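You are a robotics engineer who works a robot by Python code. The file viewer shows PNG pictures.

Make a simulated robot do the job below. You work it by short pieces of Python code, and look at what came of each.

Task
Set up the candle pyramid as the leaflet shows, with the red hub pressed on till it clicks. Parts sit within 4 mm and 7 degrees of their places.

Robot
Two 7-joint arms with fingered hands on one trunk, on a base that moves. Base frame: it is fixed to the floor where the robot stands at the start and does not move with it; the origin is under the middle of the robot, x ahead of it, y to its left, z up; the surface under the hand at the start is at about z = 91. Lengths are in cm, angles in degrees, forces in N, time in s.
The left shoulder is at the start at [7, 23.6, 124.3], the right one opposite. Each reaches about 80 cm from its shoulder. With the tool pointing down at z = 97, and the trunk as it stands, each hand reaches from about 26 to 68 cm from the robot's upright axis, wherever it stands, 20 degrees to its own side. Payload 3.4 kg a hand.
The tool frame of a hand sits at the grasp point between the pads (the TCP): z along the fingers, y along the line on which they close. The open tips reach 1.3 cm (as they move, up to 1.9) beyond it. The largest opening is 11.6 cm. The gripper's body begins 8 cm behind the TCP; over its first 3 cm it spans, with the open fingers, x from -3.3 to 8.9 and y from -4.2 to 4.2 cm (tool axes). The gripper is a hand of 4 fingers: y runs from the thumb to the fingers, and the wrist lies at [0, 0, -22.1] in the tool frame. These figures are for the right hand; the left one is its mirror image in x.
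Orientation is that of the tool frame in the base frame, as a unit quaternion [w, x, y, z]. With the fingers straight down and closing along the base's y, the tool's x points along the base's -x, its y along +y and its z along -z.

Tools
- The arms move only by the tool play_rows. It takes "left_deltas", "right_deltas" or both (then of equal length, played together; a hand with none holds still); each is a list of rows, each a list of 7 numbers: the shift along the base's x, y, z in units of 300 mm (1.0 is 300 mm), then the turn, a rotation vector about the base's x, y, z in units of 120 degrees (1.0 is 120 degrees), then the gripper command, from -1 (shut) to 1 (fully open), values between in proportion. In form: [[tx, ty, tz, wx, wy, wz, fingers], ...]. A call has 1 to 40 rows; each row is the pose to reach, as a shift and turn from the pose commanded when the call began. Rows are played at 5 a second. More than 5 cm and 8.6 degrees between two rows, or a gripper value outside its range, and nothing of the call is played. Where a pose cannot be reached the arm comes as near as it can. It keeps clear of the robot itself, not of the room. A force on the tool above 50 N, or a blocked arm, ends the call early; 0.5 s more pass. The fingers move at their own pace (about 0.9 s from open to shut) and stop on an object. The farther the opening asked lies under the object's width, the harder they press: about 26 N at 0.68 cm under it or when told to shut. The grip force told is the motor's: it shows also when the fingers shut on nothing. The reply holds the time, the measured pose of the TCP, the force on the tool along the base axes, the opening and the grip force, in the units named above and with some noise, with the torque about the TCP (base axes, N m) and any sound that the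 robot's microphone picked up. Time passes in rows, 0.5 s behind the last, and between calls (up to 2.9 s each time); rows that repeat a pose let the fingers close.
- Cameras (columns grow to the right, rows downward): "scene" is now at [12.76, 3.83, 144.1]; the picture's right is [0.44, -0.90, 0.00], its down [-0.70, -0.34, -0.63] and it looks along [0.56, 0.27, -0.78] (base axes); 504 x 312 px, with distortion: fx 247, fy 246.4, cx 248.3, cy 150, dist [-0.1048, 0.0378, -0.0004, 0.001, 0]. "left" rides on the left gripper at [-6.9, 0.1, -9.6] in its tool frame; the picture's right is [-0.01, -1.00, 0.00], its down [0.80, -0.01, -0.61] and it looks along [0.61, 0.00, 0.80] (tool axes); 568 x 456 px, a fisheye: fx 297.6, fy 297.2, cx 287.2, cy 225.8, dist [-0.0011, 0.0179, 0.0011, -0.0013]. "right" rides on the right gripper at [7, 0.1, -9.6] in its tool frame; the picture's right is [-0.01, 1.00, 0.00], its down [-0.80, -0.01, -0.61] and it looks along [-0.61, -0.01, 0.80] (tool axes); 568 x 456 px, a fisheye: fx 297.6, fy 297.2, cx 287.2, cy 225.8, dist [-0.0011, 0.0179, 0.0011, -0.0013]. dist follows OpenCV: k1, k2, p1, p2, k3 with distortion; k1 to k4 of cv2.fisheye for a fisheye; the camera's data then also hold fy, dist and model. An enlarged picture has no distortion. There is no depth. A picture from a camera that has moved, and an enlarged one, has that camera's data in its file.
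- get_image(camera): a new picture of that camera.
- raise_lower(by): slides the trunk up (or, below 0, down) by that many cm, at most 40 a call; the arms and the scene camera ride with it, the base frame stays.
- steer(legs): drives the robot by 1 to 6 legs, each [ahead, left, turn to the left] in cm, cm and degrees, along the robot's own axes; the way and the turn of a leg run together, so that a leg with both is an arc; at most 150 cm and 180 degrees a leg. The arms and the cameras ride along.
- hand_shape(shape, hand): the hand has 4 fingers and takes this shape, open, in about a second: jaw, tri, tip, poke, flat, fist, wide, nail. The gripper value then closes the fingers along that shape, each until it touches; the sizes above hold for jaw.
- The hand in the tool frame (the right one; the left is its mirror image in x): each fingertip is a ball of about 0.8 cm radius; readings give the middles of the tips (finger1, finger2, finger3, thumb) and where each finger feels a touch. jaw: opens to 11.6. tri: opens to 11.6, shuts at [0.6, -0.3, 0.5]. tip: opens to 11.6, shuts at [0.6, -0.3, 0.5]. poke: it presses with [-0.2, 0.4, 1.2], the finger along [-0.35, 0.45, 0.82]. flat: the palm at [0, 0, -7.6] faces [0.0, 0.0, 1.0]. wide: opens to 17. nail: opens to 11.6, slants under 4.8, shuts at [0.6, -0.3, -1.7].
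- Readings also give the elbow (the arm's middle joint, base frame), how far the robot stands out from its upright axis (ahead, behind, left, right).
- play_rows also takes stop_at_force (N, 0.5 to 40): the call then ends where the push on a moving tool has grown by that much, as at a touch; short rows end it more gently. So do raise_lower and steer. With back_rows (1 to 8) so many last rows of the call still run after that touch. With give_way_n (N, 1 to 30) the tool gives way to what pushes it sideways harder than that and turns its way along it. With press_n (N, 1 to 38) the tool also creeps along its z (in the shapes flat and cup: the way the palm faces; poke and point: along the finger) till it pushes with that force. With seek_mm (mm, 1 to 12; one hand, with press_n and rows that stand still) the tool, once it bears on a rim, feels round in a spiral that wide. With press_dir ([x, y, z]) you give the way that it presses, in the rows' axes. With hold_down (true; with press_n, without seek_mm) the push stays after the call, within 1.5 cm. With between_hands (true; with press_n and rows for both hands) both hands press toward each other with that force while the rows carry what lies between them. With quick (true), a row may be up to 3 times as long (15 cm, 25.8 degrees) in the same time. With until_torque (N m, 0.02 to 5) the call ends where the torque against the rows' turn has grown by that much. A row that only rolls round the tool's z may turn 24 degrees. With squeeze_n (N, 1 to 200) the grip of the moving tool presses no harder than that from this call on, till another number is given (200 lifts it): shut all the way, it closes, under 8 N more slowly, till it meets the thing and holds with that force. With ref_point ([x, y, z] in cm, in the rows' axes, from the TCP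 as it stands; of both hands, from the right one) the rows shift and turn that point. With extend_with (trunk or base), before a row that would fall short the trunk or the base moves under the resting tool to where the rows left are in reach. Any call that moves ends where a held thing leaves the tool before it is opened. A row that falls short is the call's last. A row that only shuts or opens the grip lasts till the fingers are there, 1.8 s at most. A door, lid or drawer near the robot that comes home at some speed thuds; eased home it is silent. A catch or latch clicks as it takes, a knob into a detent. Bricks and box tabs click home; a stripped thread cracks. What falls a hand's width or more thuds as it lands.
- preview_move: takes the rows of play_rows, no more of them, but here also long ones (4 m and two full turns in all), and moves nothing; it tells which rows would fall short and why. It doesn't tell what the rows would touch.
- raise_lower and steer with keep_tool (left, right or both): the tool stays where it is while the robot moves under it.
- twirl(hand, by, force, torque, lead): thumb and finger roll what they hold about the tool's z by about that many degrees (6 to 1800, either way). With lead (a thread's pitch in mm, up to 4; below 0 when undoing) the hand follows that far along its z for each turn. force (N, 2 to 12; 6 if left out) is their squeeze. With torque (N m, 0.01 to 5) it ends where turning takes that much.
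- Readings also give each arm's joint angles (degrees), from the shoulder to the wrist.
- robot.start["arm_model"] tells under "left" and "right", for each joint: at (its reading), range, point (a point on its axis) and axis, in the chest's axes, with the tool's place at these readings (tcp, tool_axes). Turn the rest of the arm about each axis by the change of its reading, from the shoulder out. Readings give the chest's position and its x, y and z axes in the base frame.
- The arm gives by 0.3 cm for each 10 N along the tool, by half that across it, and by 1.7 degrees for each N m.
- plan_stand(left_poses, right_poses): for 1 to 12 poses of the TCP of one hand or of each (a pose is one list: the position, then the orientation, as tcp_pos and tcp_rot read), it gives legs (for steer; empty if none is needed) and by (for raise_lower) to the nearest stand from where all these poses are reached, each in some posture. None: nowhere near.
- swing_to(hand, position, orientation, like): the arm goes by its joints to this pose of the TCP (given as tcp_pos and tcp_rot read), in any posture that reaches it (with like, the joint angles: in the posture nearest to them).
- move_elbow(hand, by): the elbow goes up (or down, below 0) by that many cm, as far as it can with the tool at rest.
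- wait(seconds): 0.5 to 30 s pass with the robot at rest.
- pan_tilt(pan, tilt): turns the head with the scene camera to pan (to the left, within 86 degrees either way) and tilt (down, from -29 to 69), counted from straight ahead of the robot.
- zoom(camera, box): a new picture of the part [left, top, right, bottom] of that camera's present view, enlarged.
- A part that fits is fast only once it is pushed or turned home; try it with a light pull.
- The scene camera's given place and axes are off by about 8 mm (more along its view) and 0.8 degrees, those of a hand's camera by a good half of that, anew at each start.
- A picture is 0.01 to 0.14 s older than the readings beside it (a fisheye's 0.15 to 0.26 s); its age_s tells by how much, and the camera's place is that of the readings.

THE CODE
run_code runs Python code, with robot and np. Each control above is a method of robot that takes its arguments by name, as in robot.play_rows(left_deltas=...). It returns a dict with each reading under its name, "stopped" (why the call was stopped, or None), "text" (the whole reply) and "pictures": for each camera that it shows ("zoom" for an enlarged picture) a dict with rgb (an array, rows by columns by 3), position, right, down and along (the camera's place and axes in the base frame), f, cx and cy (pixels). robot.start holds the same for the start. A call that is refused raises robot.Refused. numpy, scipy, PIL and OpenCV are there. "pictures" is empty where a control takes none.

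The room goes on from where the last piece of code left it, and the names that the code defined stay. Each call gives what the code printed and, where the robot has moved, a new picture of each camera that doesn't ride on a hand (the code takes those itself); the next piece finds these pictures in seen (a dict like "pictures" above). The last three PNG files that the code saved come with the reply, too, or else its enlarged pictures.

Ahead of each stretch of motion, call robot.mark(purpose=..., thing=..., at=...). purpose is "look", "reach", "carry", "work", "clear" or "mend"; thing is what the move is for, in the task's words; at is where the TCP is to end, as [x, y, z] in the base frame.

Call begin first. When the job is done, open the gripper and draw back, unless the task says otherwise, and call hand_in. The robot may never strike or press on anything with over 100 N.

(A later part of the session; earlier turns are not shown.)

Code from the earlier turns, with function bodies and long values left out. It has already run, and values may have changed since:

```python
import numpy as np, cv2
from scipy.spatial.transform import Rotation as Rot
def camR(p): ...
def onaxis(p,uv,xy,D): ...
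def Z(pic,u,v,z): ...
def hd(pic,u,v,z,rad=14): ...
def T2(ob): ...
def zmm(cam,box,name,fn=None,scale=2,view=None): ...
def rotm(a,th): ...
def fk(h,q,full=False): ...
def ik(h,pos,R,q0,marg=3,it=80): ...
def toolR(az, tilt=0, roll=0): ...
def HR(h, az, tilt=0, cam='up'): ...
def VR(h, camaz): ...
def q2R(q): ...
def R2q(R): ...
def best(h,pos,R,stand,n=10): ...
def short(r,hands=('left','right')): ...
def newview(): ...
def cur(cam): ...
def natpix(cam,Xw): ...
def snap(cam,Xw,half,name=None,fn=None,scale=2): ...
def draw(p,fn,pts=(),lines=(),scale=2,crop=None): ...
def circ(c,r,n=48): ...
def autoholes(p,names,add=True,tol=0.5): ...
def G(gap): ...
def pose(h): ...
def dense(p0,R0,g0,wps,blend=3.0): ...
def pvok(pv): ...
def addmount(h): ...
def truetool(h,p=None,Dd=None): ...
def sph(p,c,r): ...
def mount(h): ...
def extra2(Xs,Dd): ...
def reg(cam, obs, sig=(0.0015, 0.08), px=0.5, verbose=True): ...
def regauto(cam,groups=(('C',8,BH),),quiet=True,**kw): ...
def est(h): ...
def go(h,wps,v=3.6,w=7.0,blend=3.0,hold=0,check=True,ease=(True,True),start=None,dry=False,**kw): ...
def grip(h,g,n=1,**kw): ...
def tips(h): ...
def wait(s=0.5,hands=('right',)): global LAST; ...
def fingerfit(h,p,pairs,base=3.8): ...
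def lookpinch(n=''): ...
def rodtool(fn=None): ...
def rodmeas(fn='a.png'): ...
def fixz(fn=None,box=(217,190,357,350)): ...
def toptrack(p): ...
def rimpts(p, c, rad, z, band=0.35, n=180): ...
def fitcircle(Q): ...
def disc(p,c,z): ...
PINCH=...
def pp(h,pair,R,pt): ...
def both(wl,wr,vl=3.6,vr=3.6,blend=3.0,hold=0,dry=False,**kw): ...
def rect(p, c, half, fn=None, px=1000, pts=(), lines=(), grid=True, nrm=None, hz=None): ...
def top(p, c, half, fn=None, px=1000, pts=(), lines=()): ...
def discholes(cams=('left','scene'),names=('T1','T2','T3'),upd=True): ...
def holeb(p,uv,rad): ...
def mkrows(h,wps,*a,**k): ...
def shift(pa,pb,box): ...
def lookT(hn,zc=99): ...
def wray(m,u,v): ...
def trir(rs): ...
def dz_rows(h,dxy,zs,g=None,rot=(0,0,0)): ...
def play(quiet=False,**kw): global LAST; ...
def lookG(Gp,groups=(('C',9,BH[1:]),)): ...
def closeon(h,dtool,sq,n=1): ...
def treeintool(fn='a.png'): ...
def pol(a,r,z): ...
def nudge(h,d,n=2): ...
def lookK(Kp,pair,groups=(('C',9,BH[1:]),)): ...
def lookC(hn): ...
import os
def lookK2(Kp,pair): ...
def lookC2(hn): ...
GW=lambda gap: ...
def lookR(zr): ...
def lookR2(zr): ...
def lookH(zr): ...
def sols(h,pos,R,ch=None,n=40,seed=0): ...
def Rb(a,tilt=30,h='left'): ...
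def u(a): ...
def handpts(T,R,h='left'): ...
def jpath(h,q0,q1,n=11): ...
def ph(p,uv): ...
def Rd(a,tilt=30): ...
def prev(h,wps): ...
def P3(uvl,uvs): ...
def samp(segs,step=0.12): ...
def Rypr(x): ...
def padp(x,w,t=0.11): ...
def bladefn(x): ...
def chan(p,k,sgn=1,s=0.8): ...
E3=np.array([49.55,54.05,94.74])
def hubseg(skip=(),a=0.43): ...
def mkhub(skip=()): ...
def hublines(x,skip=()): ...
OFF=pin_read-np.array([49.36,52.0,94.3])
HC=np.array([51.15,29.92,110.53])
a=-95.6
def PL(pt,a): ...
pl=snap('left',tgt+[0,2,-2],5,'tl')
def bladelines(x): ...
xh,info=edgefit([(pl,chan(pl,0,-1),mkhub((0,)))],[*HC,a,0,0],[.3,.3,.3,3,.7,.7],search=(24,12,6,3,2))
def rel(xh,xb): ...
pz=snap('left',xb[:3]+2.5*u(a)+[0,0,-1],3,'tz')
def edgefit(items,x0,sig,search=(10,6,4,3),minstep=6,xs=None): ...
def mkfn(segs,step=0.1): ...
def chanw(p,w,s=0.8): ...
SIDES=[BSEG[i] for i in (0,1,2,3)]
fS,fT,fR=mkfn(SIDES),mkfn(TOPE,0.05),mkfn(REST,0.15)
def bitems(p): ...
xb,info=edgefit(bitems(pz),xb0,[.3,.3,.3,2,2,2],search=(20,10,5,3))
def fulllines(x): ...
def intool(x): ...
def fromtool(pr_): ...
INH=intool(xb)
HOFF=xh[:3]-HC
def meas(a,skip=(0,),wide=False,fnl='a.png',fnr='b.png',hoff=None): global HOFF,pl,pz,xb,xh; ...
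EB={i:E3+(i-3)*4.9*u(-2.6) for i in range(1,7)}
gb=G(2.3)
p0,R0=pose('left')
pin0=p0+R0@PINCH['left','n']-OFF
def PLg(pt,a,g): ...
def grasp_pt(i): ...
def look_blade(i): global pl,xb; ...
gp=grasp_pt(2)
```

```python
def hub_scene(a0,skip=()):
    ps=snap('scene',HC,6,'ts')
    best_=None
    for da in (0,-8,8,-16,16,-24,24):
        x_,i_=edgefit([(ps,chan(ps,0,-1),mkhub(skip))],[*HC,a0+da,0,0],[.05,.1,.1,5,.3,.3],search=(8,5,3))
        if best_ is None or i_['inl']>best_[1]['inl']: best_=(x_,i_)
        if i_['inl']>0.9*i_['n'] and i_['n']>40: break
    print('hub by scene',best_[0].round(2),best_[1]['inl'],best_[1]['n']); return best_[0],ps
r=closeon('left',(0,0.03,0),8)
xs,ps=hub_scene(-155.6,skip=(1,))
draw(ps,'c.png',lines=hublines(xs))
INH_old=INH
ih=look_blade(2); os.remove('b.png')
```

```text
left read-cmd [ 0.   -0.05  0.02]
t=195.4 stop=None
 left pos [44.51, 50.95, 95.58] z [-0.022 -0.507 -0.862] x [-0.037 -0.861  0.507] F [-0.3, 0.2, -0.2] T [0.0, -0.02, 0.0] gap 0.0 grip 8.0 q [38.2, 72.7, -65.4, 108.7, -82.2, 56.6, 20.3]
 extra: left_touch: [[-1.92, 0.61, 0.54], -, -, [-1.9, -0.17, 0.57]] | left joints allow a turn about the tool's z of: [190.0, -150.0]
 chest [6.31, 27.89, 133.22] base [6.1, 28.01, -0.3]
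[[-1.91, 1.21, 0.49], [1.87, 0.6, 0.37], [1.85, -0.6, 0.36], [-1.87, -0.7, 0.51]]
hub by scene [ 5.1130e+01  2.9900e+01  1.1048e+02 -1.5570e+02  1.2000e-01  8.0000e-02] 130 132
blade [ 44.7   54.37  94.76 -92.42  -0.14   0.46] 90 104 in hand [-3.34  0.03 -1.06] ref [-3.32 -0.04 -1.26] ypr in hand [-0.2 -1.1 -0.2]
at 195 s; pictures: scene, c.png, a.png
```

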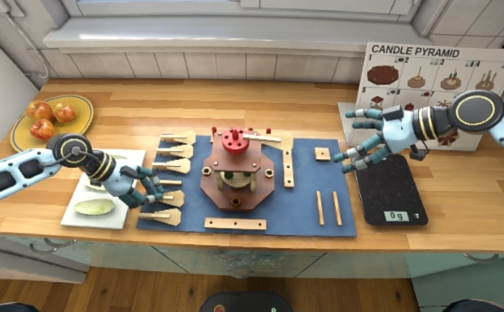

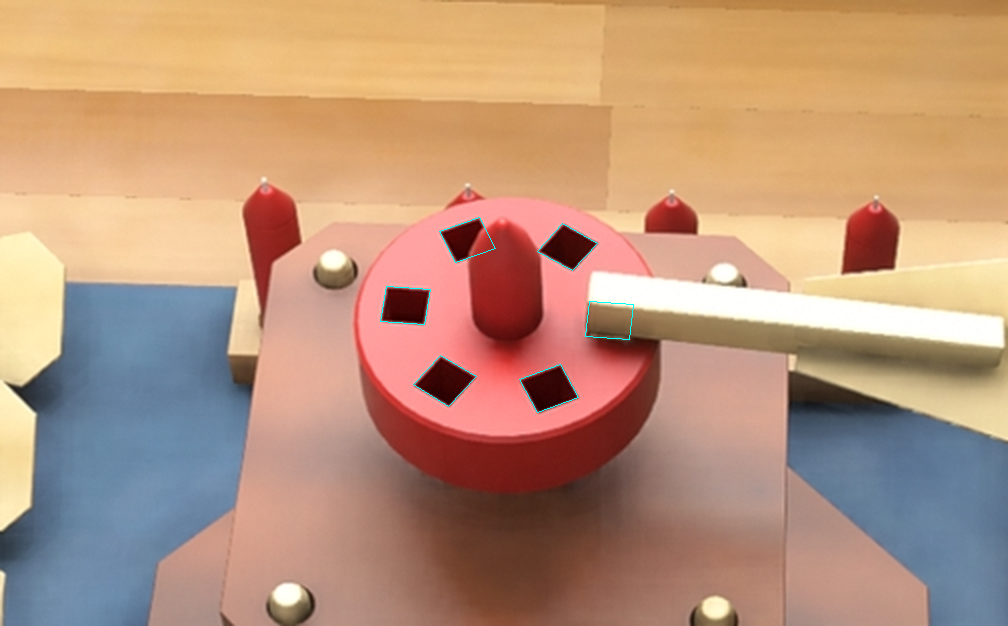

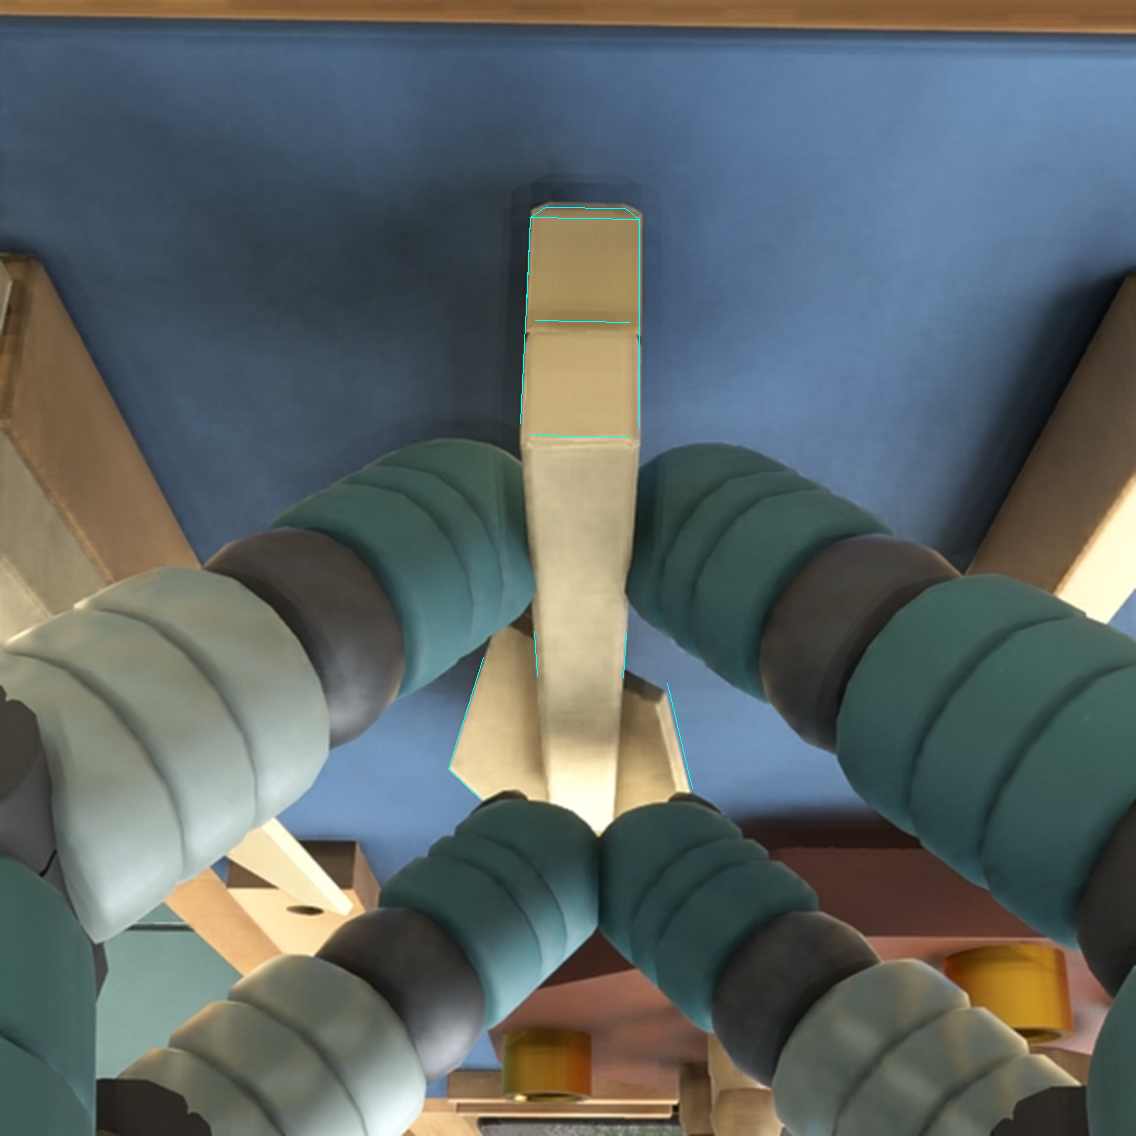

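```python
CAMT=np.array([-6.9,0.1,-9.6])
def setINH(ih,dist=9.14):
    global INH
    v=ih[0]-CAMT; INH=(CAMT+v/np.linalg.norm(v)*dist,ih[1])
setINH(ih)
def carry_blade(i,a,hz=0.75,bias=(0,0,0)):
    p0,R0=pose('left'); t,R=truetool('left'); tip=INH[0]+INH[1]@[0.5,0,-2.2]
    hole=HC+2*u(a)+[0,0,hz]+np.array(bias)
    T=hole-Rd(a)@tip+(p0-t)
    pin0=p0+R0@PINCH['left','n']; pin1=T+Rd(a)@PINCH['left','n']
    W=lambda pt,b:(pp('left','n',Rd(b),pt),Rd(b),-1)
    robot.mark(purpose="carry", thing="blade", at=(T-[0,0,hz+1.2]).round(1).tolist())
    da=a+92.6; m1=pin0+(pin1-pin0)*0.12; m2=pin0+(pin1-pin0)*0.42
    return go('left',[W(pin0+[0,0,4.5],-92.6),W([m1[0],m1[1]+2,111],-92.6+0.35*da),W([m2[0],m2[1]+1,116.2],-92.6+0.65*da),W([pin1[0],pin1[1],116.2],a),W(pin1,a)],v=3.0,w=7.5,blend=2.0,hold=3)
a=float(xs[3])
r=carry_blade(2,a,bias=HOFF*[0.5,0.5,0.7])
d,w=meas(a,skip=(0,1),wide=True)
```

```text
left read-cmd [-0.03 -0.09  0.12]
t=199.7 stop=None
 left pos [46.48, 27.94, 114.45] z [-0.456 -0.202 -0.866] x [-0.791 -0.355  0.499] F [-0.1, -0.3, -0.1] T [-0.02, -0.01, 0.02] gap 0.0 grip 8.2 q [78.8, 18.4, -73.9, 82.5, -72.0, 101.5, 1.5]
 extra: left_mean force: [-0.14, -0.24, -0.5] | left_touch: [[-1.9, 0.56, 0.57], -, -, [-1.89, -0.16, 0.51]] | right_mean force: [0.51, -0.43, -0.39] | left joints allow a turn about the tool's z of: [170.0, -210.0]
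 chest [6.32, 27.84, 133.08] base [6.1, 28.01, -0.3]
hub [ 5.1310e+01  2.9940e+01  1.1069e+02 -1.5561e+02  2.1000e-01 -6.0000e-02] 105 105 blade 19 31 in hand [-3.33  0.05 -0.94]
tip off (radial,left,up) [ 0.268 -0.275  0.641] ypr [-0.   1.4  0.5] | as last held [ 0.159 -0.258  0.823] [-0.1  0.   0.5]
world off [-0.358  0.14 ]
at 200 s; pictures: scene, a.png, b.png
```

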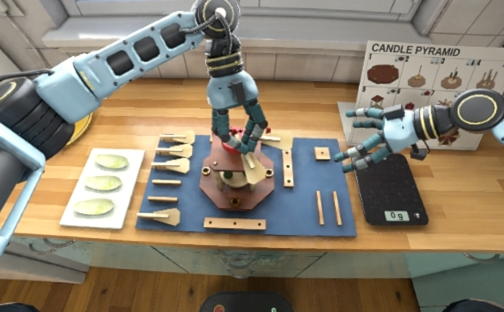

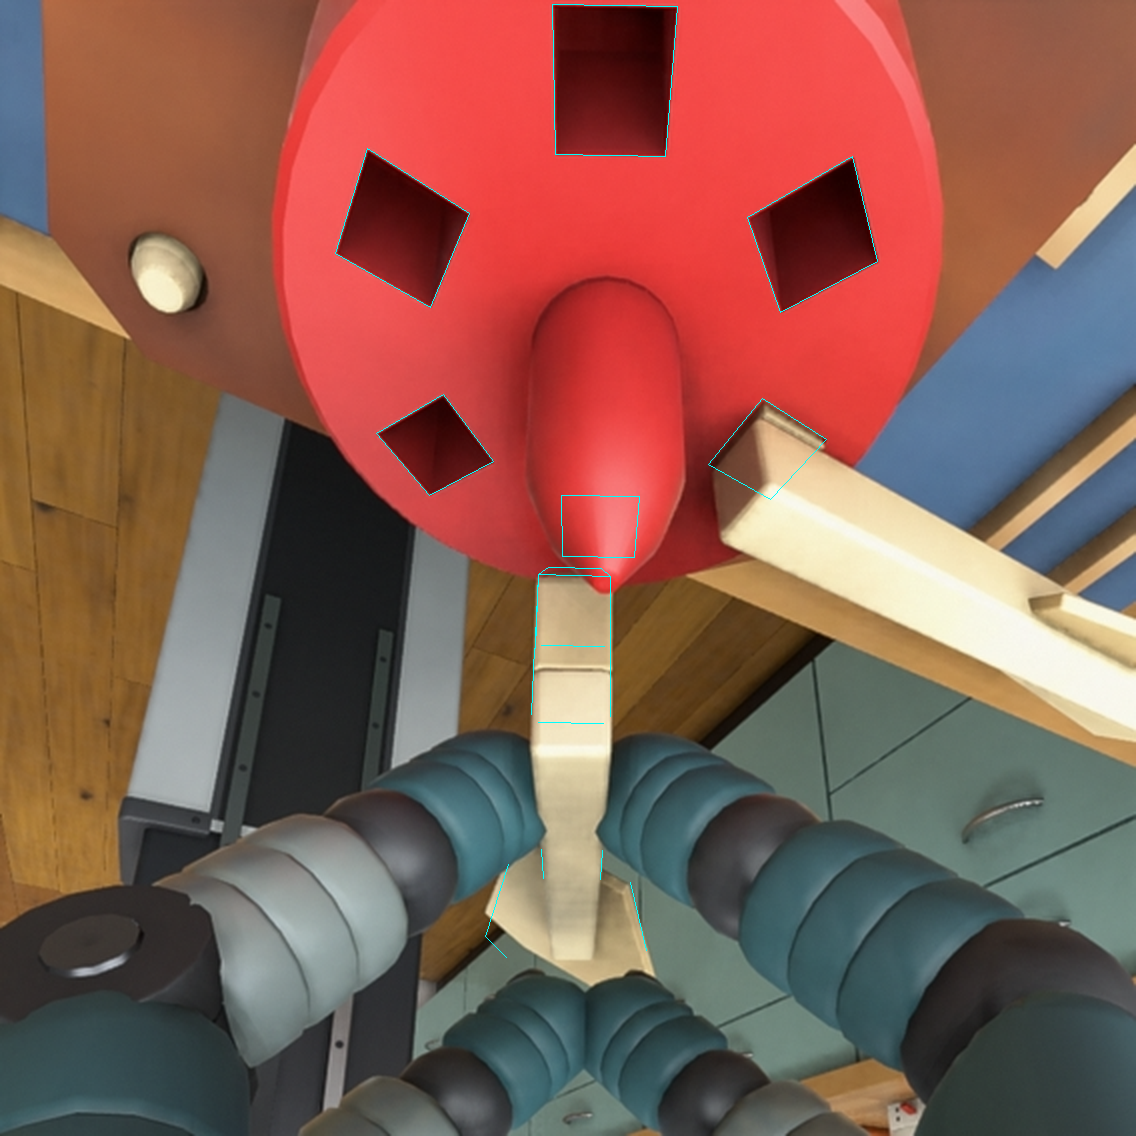

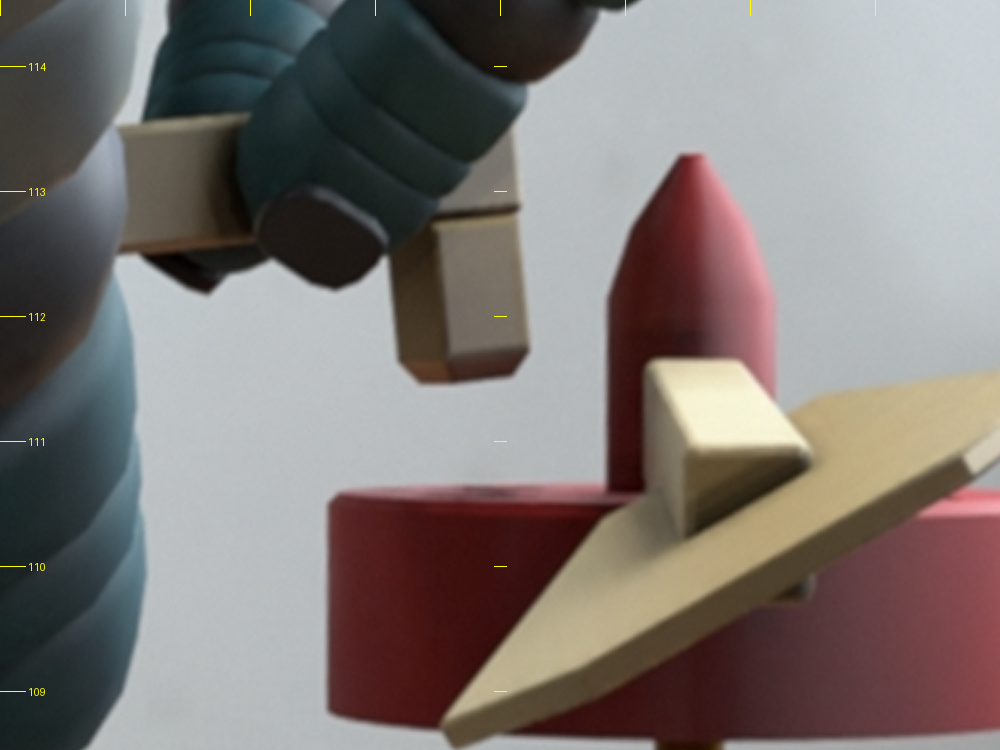

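```python
FAR=[((8,-.33,-0.02),(8,.33,-0.02),(-1,0,0))]; fF=mkfn(FAR,0.06)
fS2=mkfn(SIDES+[((0.2,-.3,-2.2),(0.2,.3,-2.2),(0,0,1))])
def rotin(ih,deg):
    piv=np.array([-1.9,0,0.52]); Rq=Rot.from_rotvec(ih[1][:,1]*np.radians(deg)).as_matrix()
    return (piv+Rq@(ih[0]-piv),Rq@ih[1])
def fitblade(ih0,pitches=(0,2,4,6,8),z=None):
    global pz
    x0=fromtool(ih0); pz=snap('left',x0[:3]+Rypr(x0)@[2.5,0,-1],3,'tz')
    its=[(pz,chanw(pz,(0,1,0)),fS),(pz,chanw(pz,(0,1,0)),fT),(pz,chanw(pz,(0,1,0)),fR)]
    its2=bitems(pz); out=[]
    for dp in pitches:
        xi=fromtool(rotin(ih0,dp))
        for it in (its,its2):
            x_,i_=edgefit(it,xi,[.08,.08,.08,1,1.5,1],search=(8,5,3)); out.append((i_['inl'],dp,x_))
    out.sort(key=lambda o:-o[0]); print([(o[0],o[1],o[2][4].round(1)) for o in out[:6]])
    return out[0][2]
xb=fitblade(INH); print(xb.round(2),rel(xh,xb),intool(xb)[0].round(2))
draw(pz,'a.png',lines=bladelines(xb)+fulllines(xb))
def rview(a,xb,xh,fn='b.png'):
    # blade and hub as fitted, put on the hub's nominal place, over the right camera's picture
    sh=HC-xh[:3]; xb_=xb.copy(); xb_[:3]+=sh; xh_=xh.copy(); xh_[:3]+=sh; R=Rypr(xb_)
    box=[[(x,y,-1.0),(x,y,-2.0),(0.5+(x-0.5)*0.75,y*0.75,-2.2)] for x in (0.1,0.9) for y in (-.4,.4)]+[[(.2,-.3,-2.2),(.8,-.3,-2.2),(.8,.3,-2.2),(.2,.3,-2.2),(.2,-.3,-2.2)],[(0,.4,0),(8,.4,0),(8,.4,-1),(0,.4,-1),(0,.4,0)]]
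    L=[np.array(l,float)@R.T+xb_[:3] for l in box]+[circ(HC-[0,0,.1],3.0),circ(HC-[0,0,1.8],3.0),[HC+[0,0,2.5],HC+[0,0,2.85]]]+hublines(xh_,(1,2,3,4,5))
    pr=snap('right',HC+2*u(a)+[0,0,1.0],5,'tr'); return rect(pr,HC+1.5*u(a)+[0,0,0.8],4.5,fn,hz=3,px=1350,lines=L)
m=rview(a,xb,xh)
```

```text
[(78, 4, np.float64(5.3)), (74, 6, np.float64(6.1)), (65, 2, np.float64(5.0)), (59, 8, np.float64(7.7)), (52, 4, np.float64(5.1)), (49, 6, np.float64(5.8))]
[  49.6    29.48  113.86 -155.97    5.27    0.33] (array([ 0.03822729, -0.27575833,  0.94439817]), array([-0.35029613,  5.05789731,  0.39561212])) [-3.24  0.05 -1.26]
at 200 s; pictures: a.png, b.png
```

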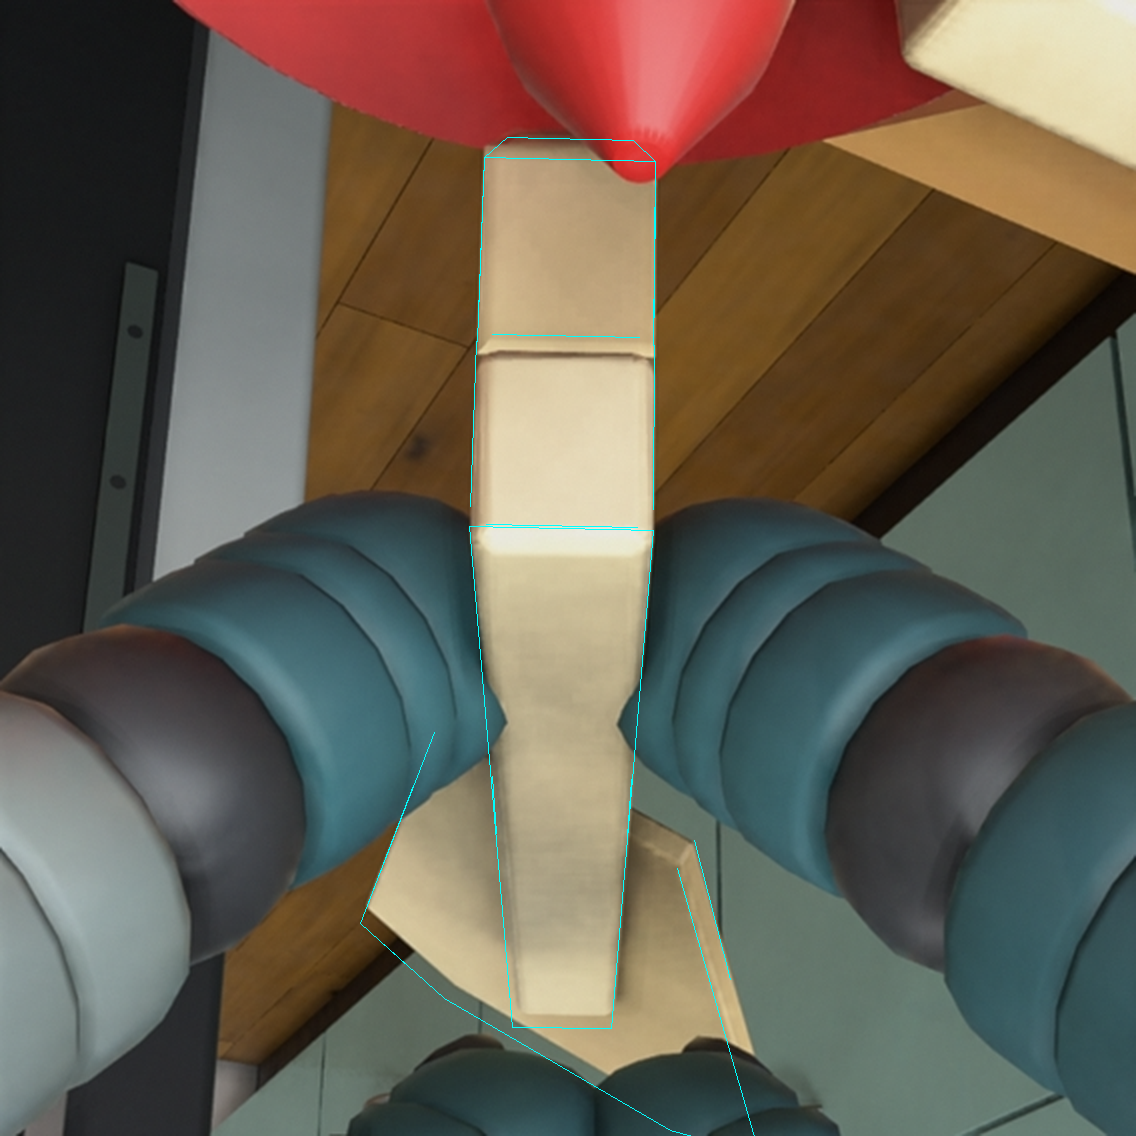

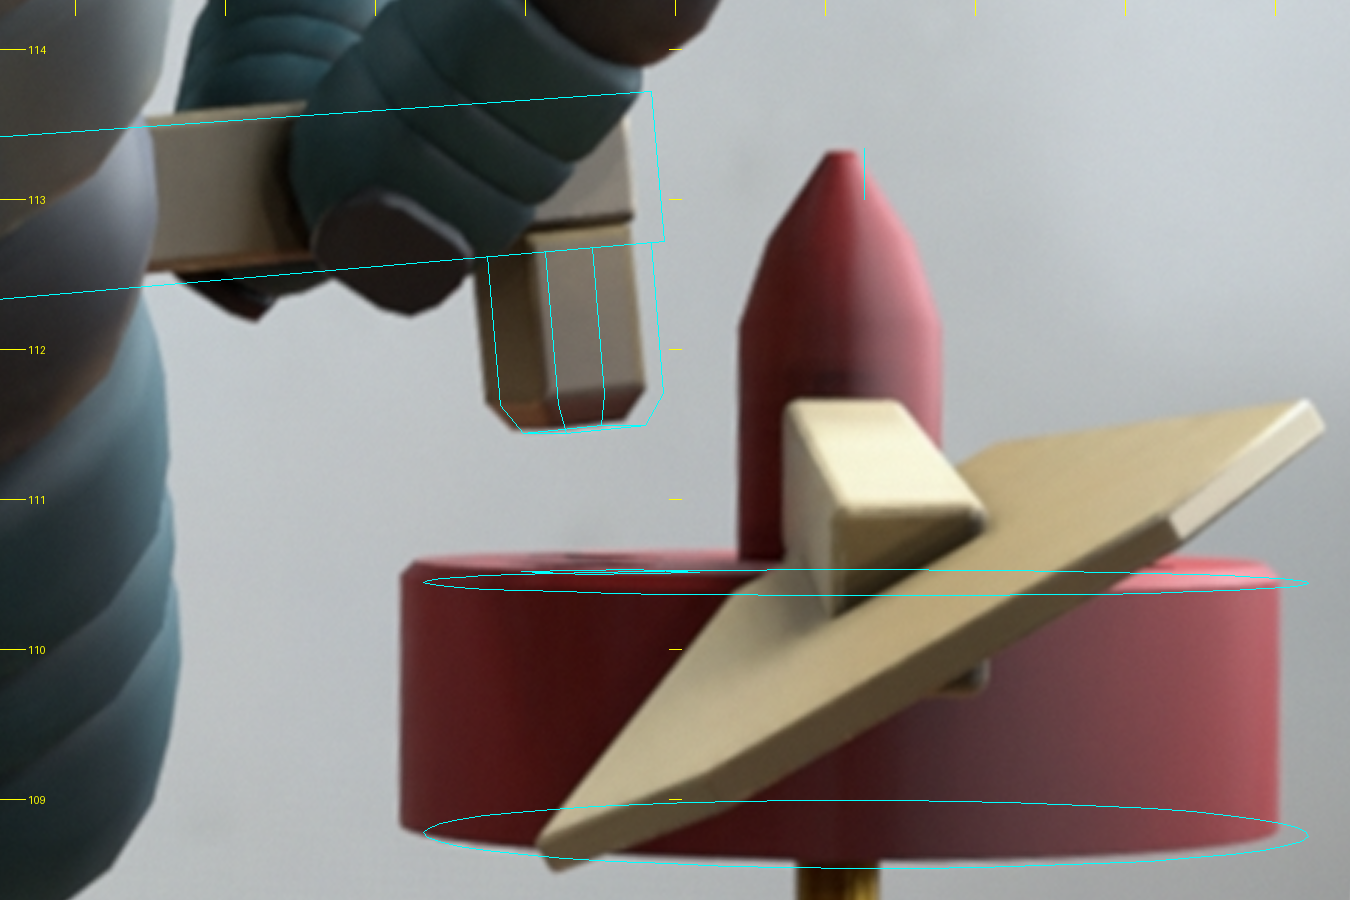

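```python
def adjust(dr,dl,dz,dp=0.0,dyaw=0.0,steps=(0.5,1,1,1,1),zs=None):
    # dr radial, dl left, dz up (of the peg's tip); dp pitch change (tip down +)
    t,R=truetool('left'); x_=fromtool(INH); tip=x_[:3]+Rypr(x_)@[0.5,0,-2.2]; rows=[]
    for k,s in enumerate(steps):
        rv=(u(a+90)*dp+np.array([0,0,dyaw]))*s; Rq=Rot.from_rotvec(rv,degrees=True).as_matrix()
        d=(dr*u(a)+dl*u(a+90))*s+[0,0,dz*s if zs is None else zs[k]]+(Rq-np.eye(3))@(t-tip)
        rows.append([*(d/30),*(rv/120),-1])
    return play(left_deltas=rows)
def meas2(skip,wide=False,pitches=(0,1.5,3)):
    global xh,xb,HOFF,pl,INH
    xb0=fromtool(INH)
    pl=snap('left',(xb0[:3]+HC+HOFF)/2+[0,0,-0.6],4.6,'tl')
    xh,i1=edgefit([(pl,chan(pl,0,-1),mkhub(skip))],[*(HC+HOFF),a,0,0],[.3,.3,.3,3,.4,.4],search=(30,20,12,6,3,2) if wide else (16,10,5,2))
    HOFF=xh[:3]-HC
    xb=fitblade(INH,pitches)
    d,ang=rel(xh,xb); d0,ang0=rel(xh,xb0)
    print('hub',xh.round(2).tolist(),i1['inl'],i1['n'],'in hand',intool(xb)[0].round(2))
    print('tip off (radial,left,up)',d.round(3),'ypr',ang.round(1),'| as last held',d0.round(3),ang0.round(1))
    draw(pl,'a.png',lines=hublines(xh)+bladelines(xb)+fulllines(xb)); rview(a,xb,xh)
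    return d
INH=intool(xb)
r=adjust(0.0,0.26,-0.6,dp=-4.5)
d=meas2((0,1))
```

```text
left read-cmd [-0.    0.07  0.06]
t=201.5 stop=None
 left pos [46.82, 27.96, 114.03] z [-0.513 -0.23  -0.827] x [-0.754 -0.34   0.562] F [-0.1, -0.8, 0.3] T [-0.01, -0.01, 0.0] gap 0.0 grip 8.1 q [77.5, 17.2, -73.4, 78.1, -69.9, 102.5, -1.1]
 extra: left_mean force: [-0.24, 0.11, 0.08] | left_touch: [[-1.87, 0.56, 0.53], -, -, [-1.97, -0.18, 0.52]] | right_mean force: [-0.03, -0.23, -0.12] | left joints allow a turn about the tool's z of: [170.0, -180.0]
 chest [6.32, 27.84, 133.08] base [6.1, 28.01, -0.3]
[(70, 1.5, np.float64(1.8)), (69, 0, np.float64(0.9)), (67, 3, np.float64(2.8)), (56, 0, np.float64(0.7)), (54, 1.5, np.float64(1.6)), (34, 3, np.float64(3.2))]
hub [51.32, 29.86, 110.6, -155.65, 0.22, -0.02] 112 112 in hand [-3.2   0.05 -1.19]
tip off (radial,left,up) [ 0.087 -0.017  0.341] ypr [-0.   1.6  0.4] | as last held [ 0.044 -0.019  0.388] [-0.3  0.8  0.4]
at 201 s; pictures: scene, a.png, b.png
```

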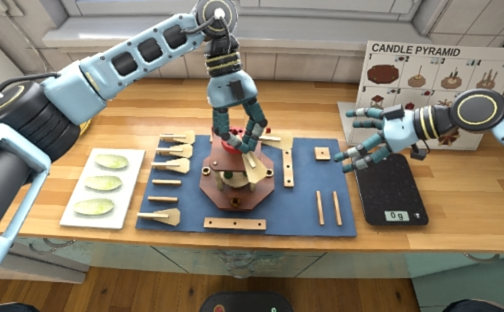

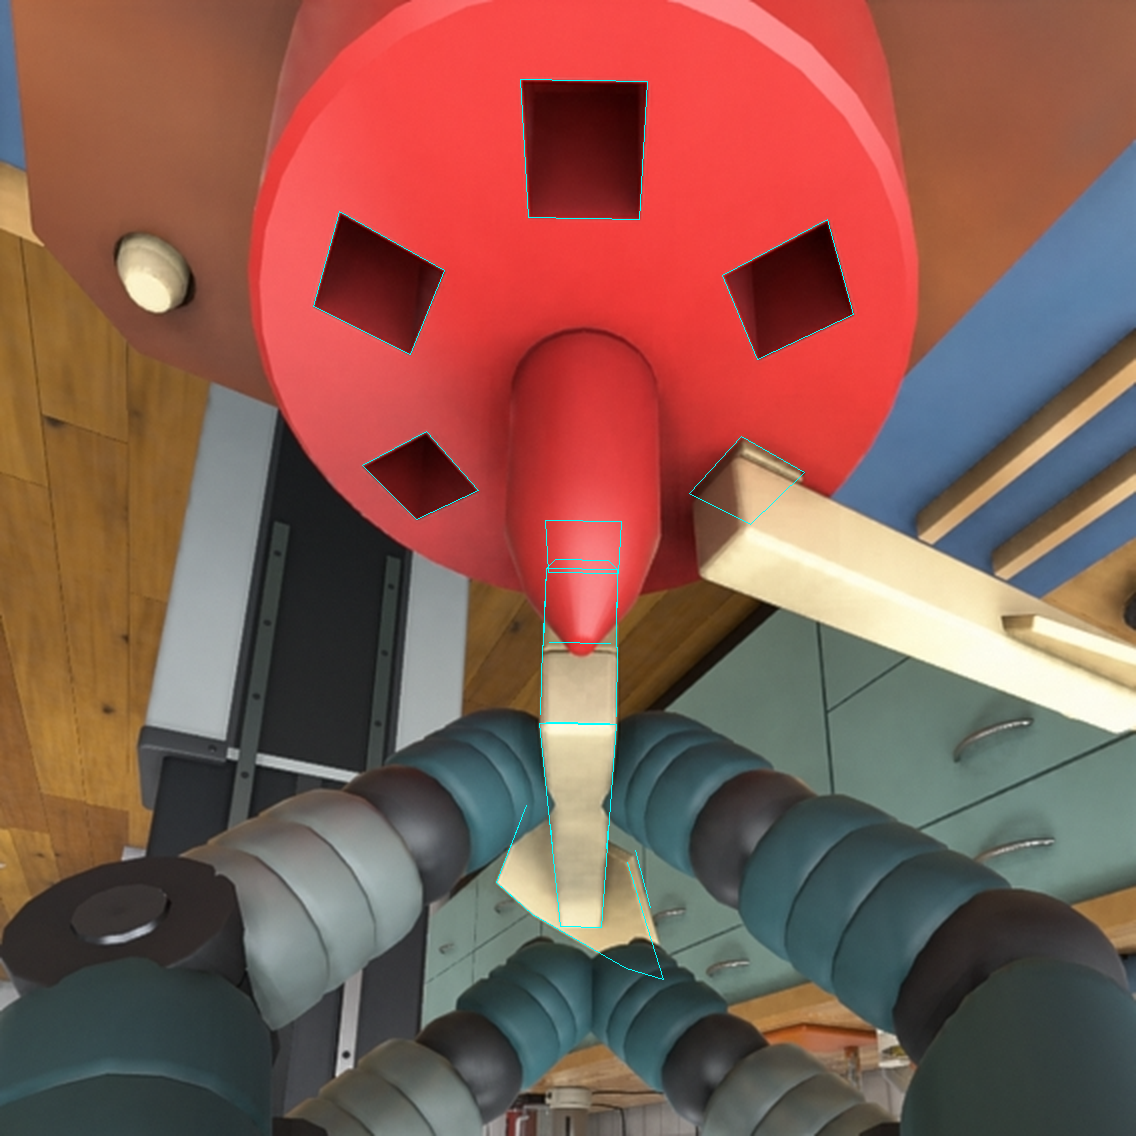

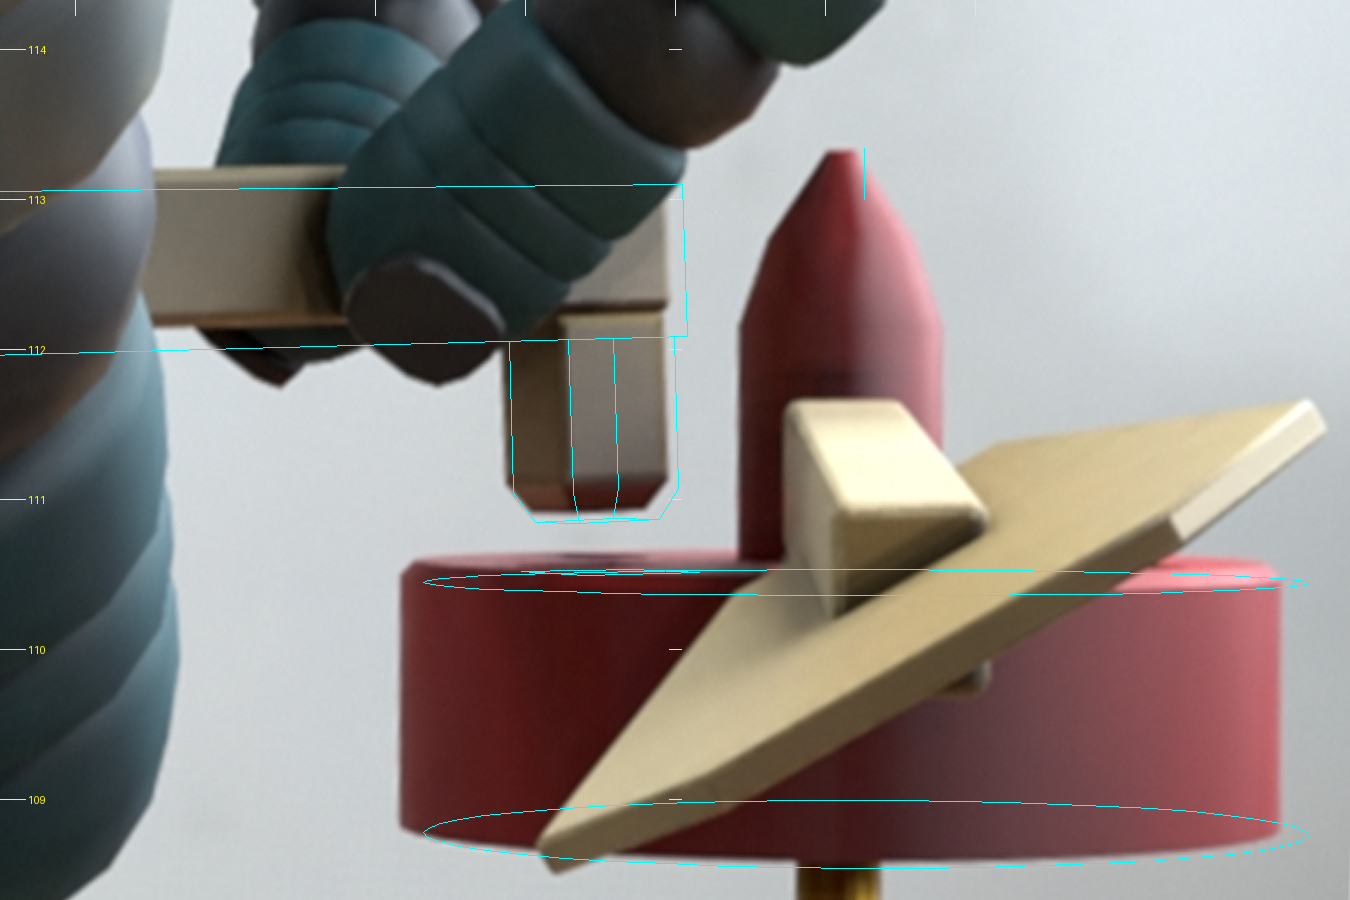

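```python
r=play(left_deltas=dz_rows('left',(0.0,0.0),[-0.3,-0.6,-0.9,-1.25,-1.6,-1.6,-1.6]))
d=meas2((0,1),pitches=(0,))
```

```text
left read-cmd [-0.09 -0.06  0.07]
t=202.9 stop=None
 left pos [46.73, 27.83, 112.44] z [-0.514 -0.227 -0.827] x [-0.754 -0.339  0.562] F [0.6, 0.9, 0.0] T [0.02, 0.01, -0.02] gap 0.0 grip 7.7 q [76.1, 17.4, -74.4, 77.9, -71.1, 101.3, -2.3]
 extra: left_mean force: [0.19, -0.17, -0.08] | left_touch: [[-1.93, 0.64, 0.53], -, -, [-1.91, -0.22, 0.53]] | right_mean force: [0.14, 0.14, 0.13] | left joints allow a turn about the tool's z of: [170.0, -180.0]
 chest [6.32, 27.83, 133.08] base [6.1, 28.01, -0.3]
[(33, 0, np.float64(1.3)), (33, 0, np.float64(1.3))]
hub [51.27, 29.88, 110.51, -155.78, 0.4, 0.26] 112 112 in hand [-3.21  0.03 -1.21]
tip off (radial,left,up) [ 0.087 -0.006 -1.225] ypr [-0.5  0.8  0.1] | as last held [ 0.039 -0.027 -1.199] [-0.2  0.6  0. ]
at 203 s; pictures: scene, a.png, b.png
```

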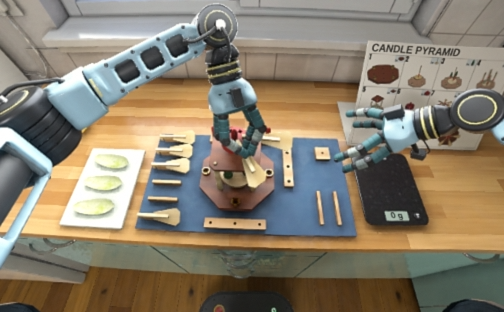

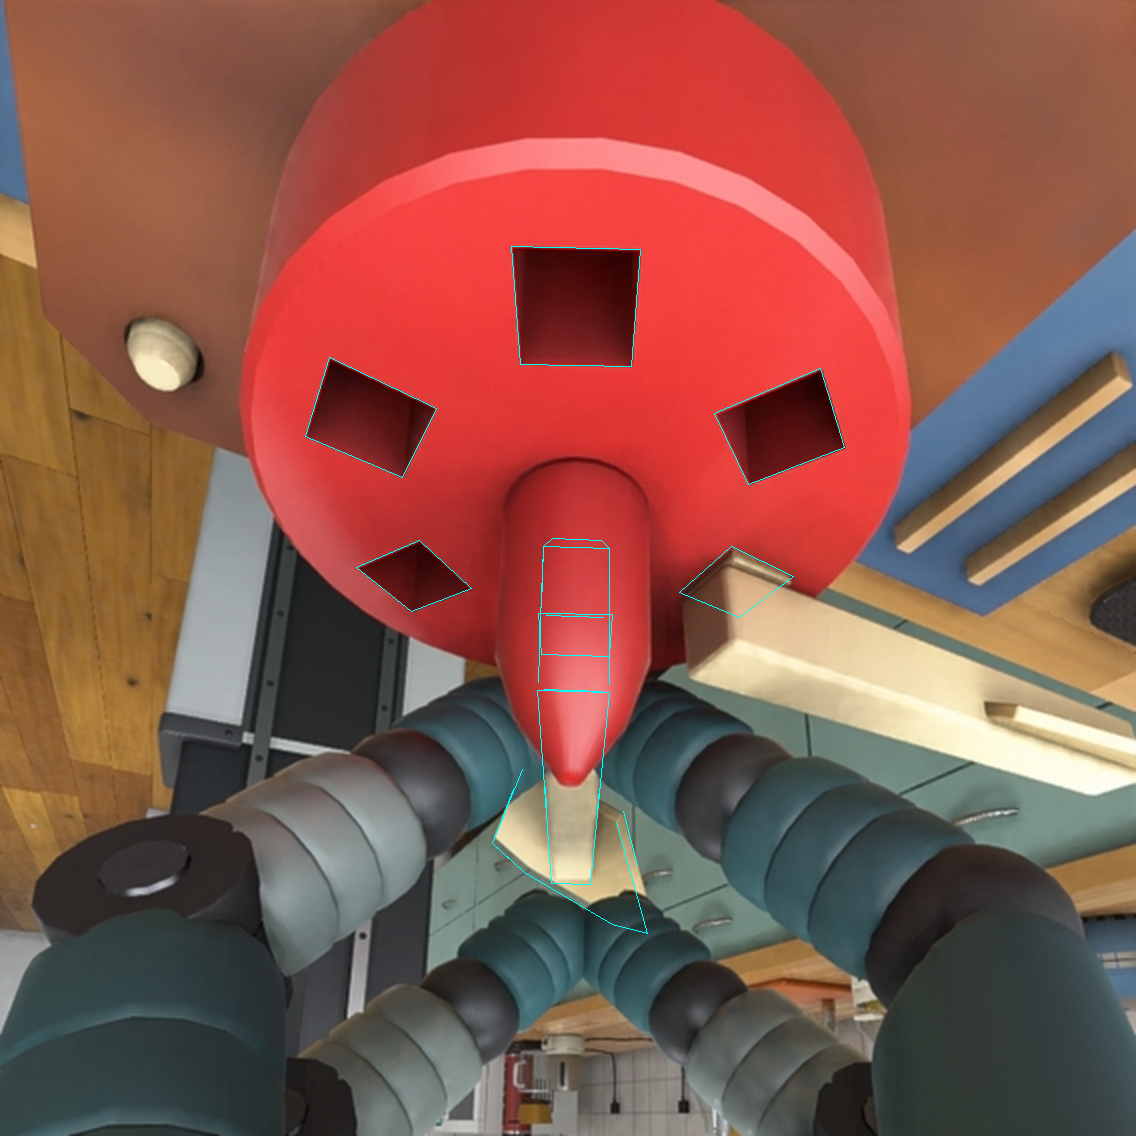

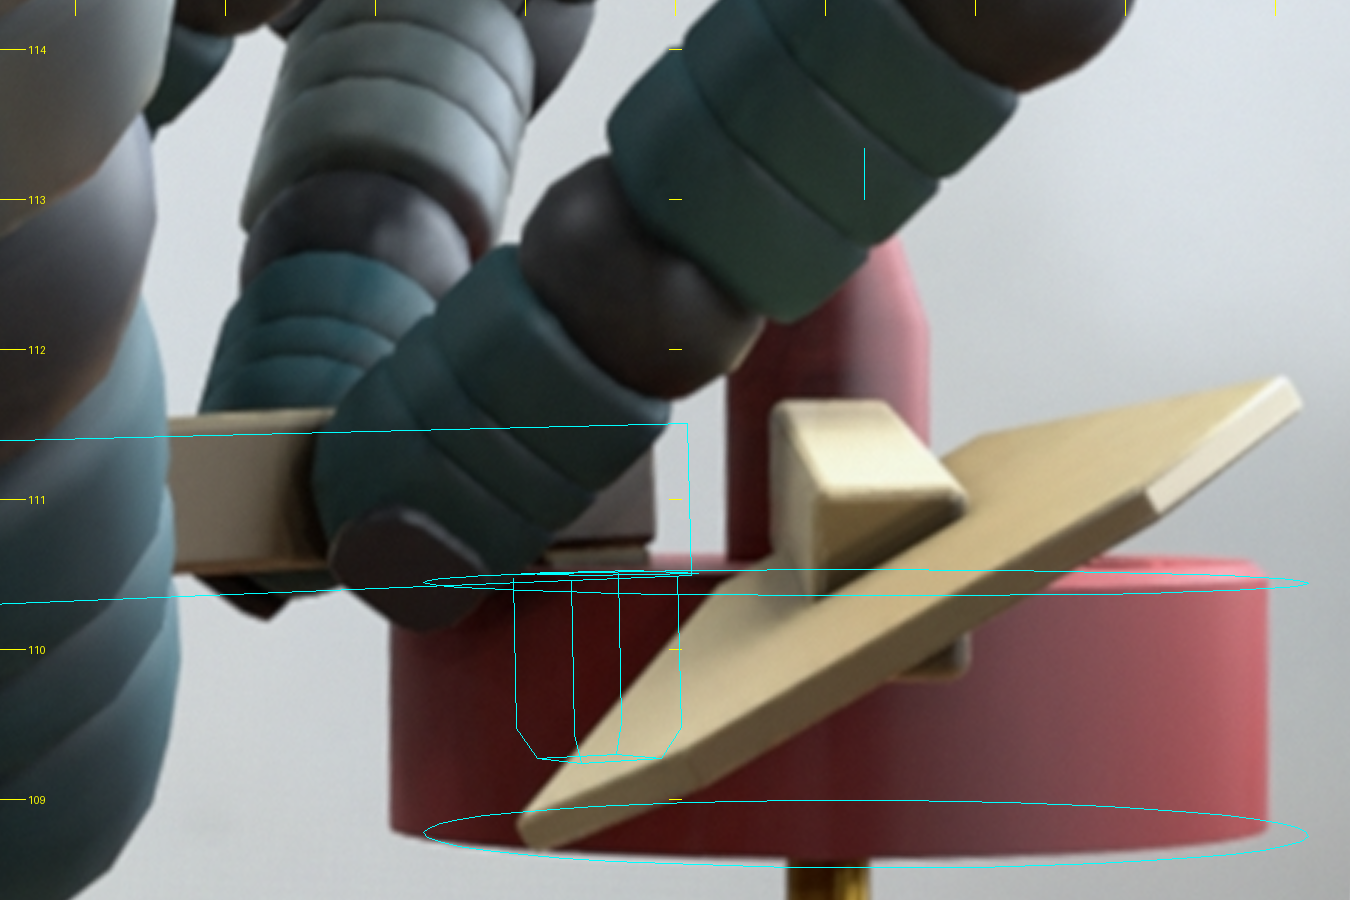

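```python
def swing(deg,gap=1.4,n=11):
    p0,R0=pose('left'); t,R=truetool('left'); c=xh[:3]-t; c[2]=0; g_=G(gap); rows=[[0,0,0,0,0,0,g_]]
    robot.mark(purpose="work", thing="blade wheel", at=(p0+c-Rot.from_euler('z',deg,degrees=True).as_matrix()@c).round(1).tolist())
    for k in range(1,n+1):
        s=k/n; s=0.5*s+0.5*(0.5-0.5*np.cos(np.pi*s)); Rq=Rot.from_euler('z',deg*s,degrees=True).as_matrix()
        rows.append([*((c-Rq@c)/30),0,0,deg*s/120,g_])
    rows+= [rows[-1]]
    pv=robot.preview_move(left_deltas=rows)['text']
    if not pv.startswith('every'): print(pv); raise RuntimeError('preview')
    return play(left_deltas=rows)
r=swing(63)
xs,ps=hub_scene(-155.6,skip=(1,2)); draw(ps,'c.png',lines=hublines(xs))
pl=snap('left',HC+2*u(-95)+[0,0,0.5],5,'tl'); draw(pl,'a.png')
pr=snap('right',HC+[0,0,0],10,'tr'); m=rect(pr,HC+[3,0,0.5],12,'b.png',hz=4,px=1400)
```

```text
left read-cmd [-0.05  0.09  0.11]
t=206.5 stop=None
 left pos [51.07, 25.07, 112.48] z [-0.03  -0.567 -0.823] x [-0.038 -0.823  0.567] F [-0.1, -0.5, 1.8] T [0.02, 0.02, -0.01] gap 1.36 grip 0.1 q [73.6, 32.8, -75.0, 101.7, -86.3, 67.6, 61.3]
 extra: left_touch: [-, -, -, [-2.52, -2.12, 0.1]] | left joints allow a turn about the tool's z of: [230.0, -110.0]
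 chest [6.27, 27.86, 133.12] base [6.1, 28.01, -0.3]
hub by scene [ 5.1240e+01  3.0030e+01  1.1078e+02 -1.3511e+02 -6.0000e-02 -2.0000e-02] 22 39
at 208 s; pictures: scene, c.png, a.png, b.png
```

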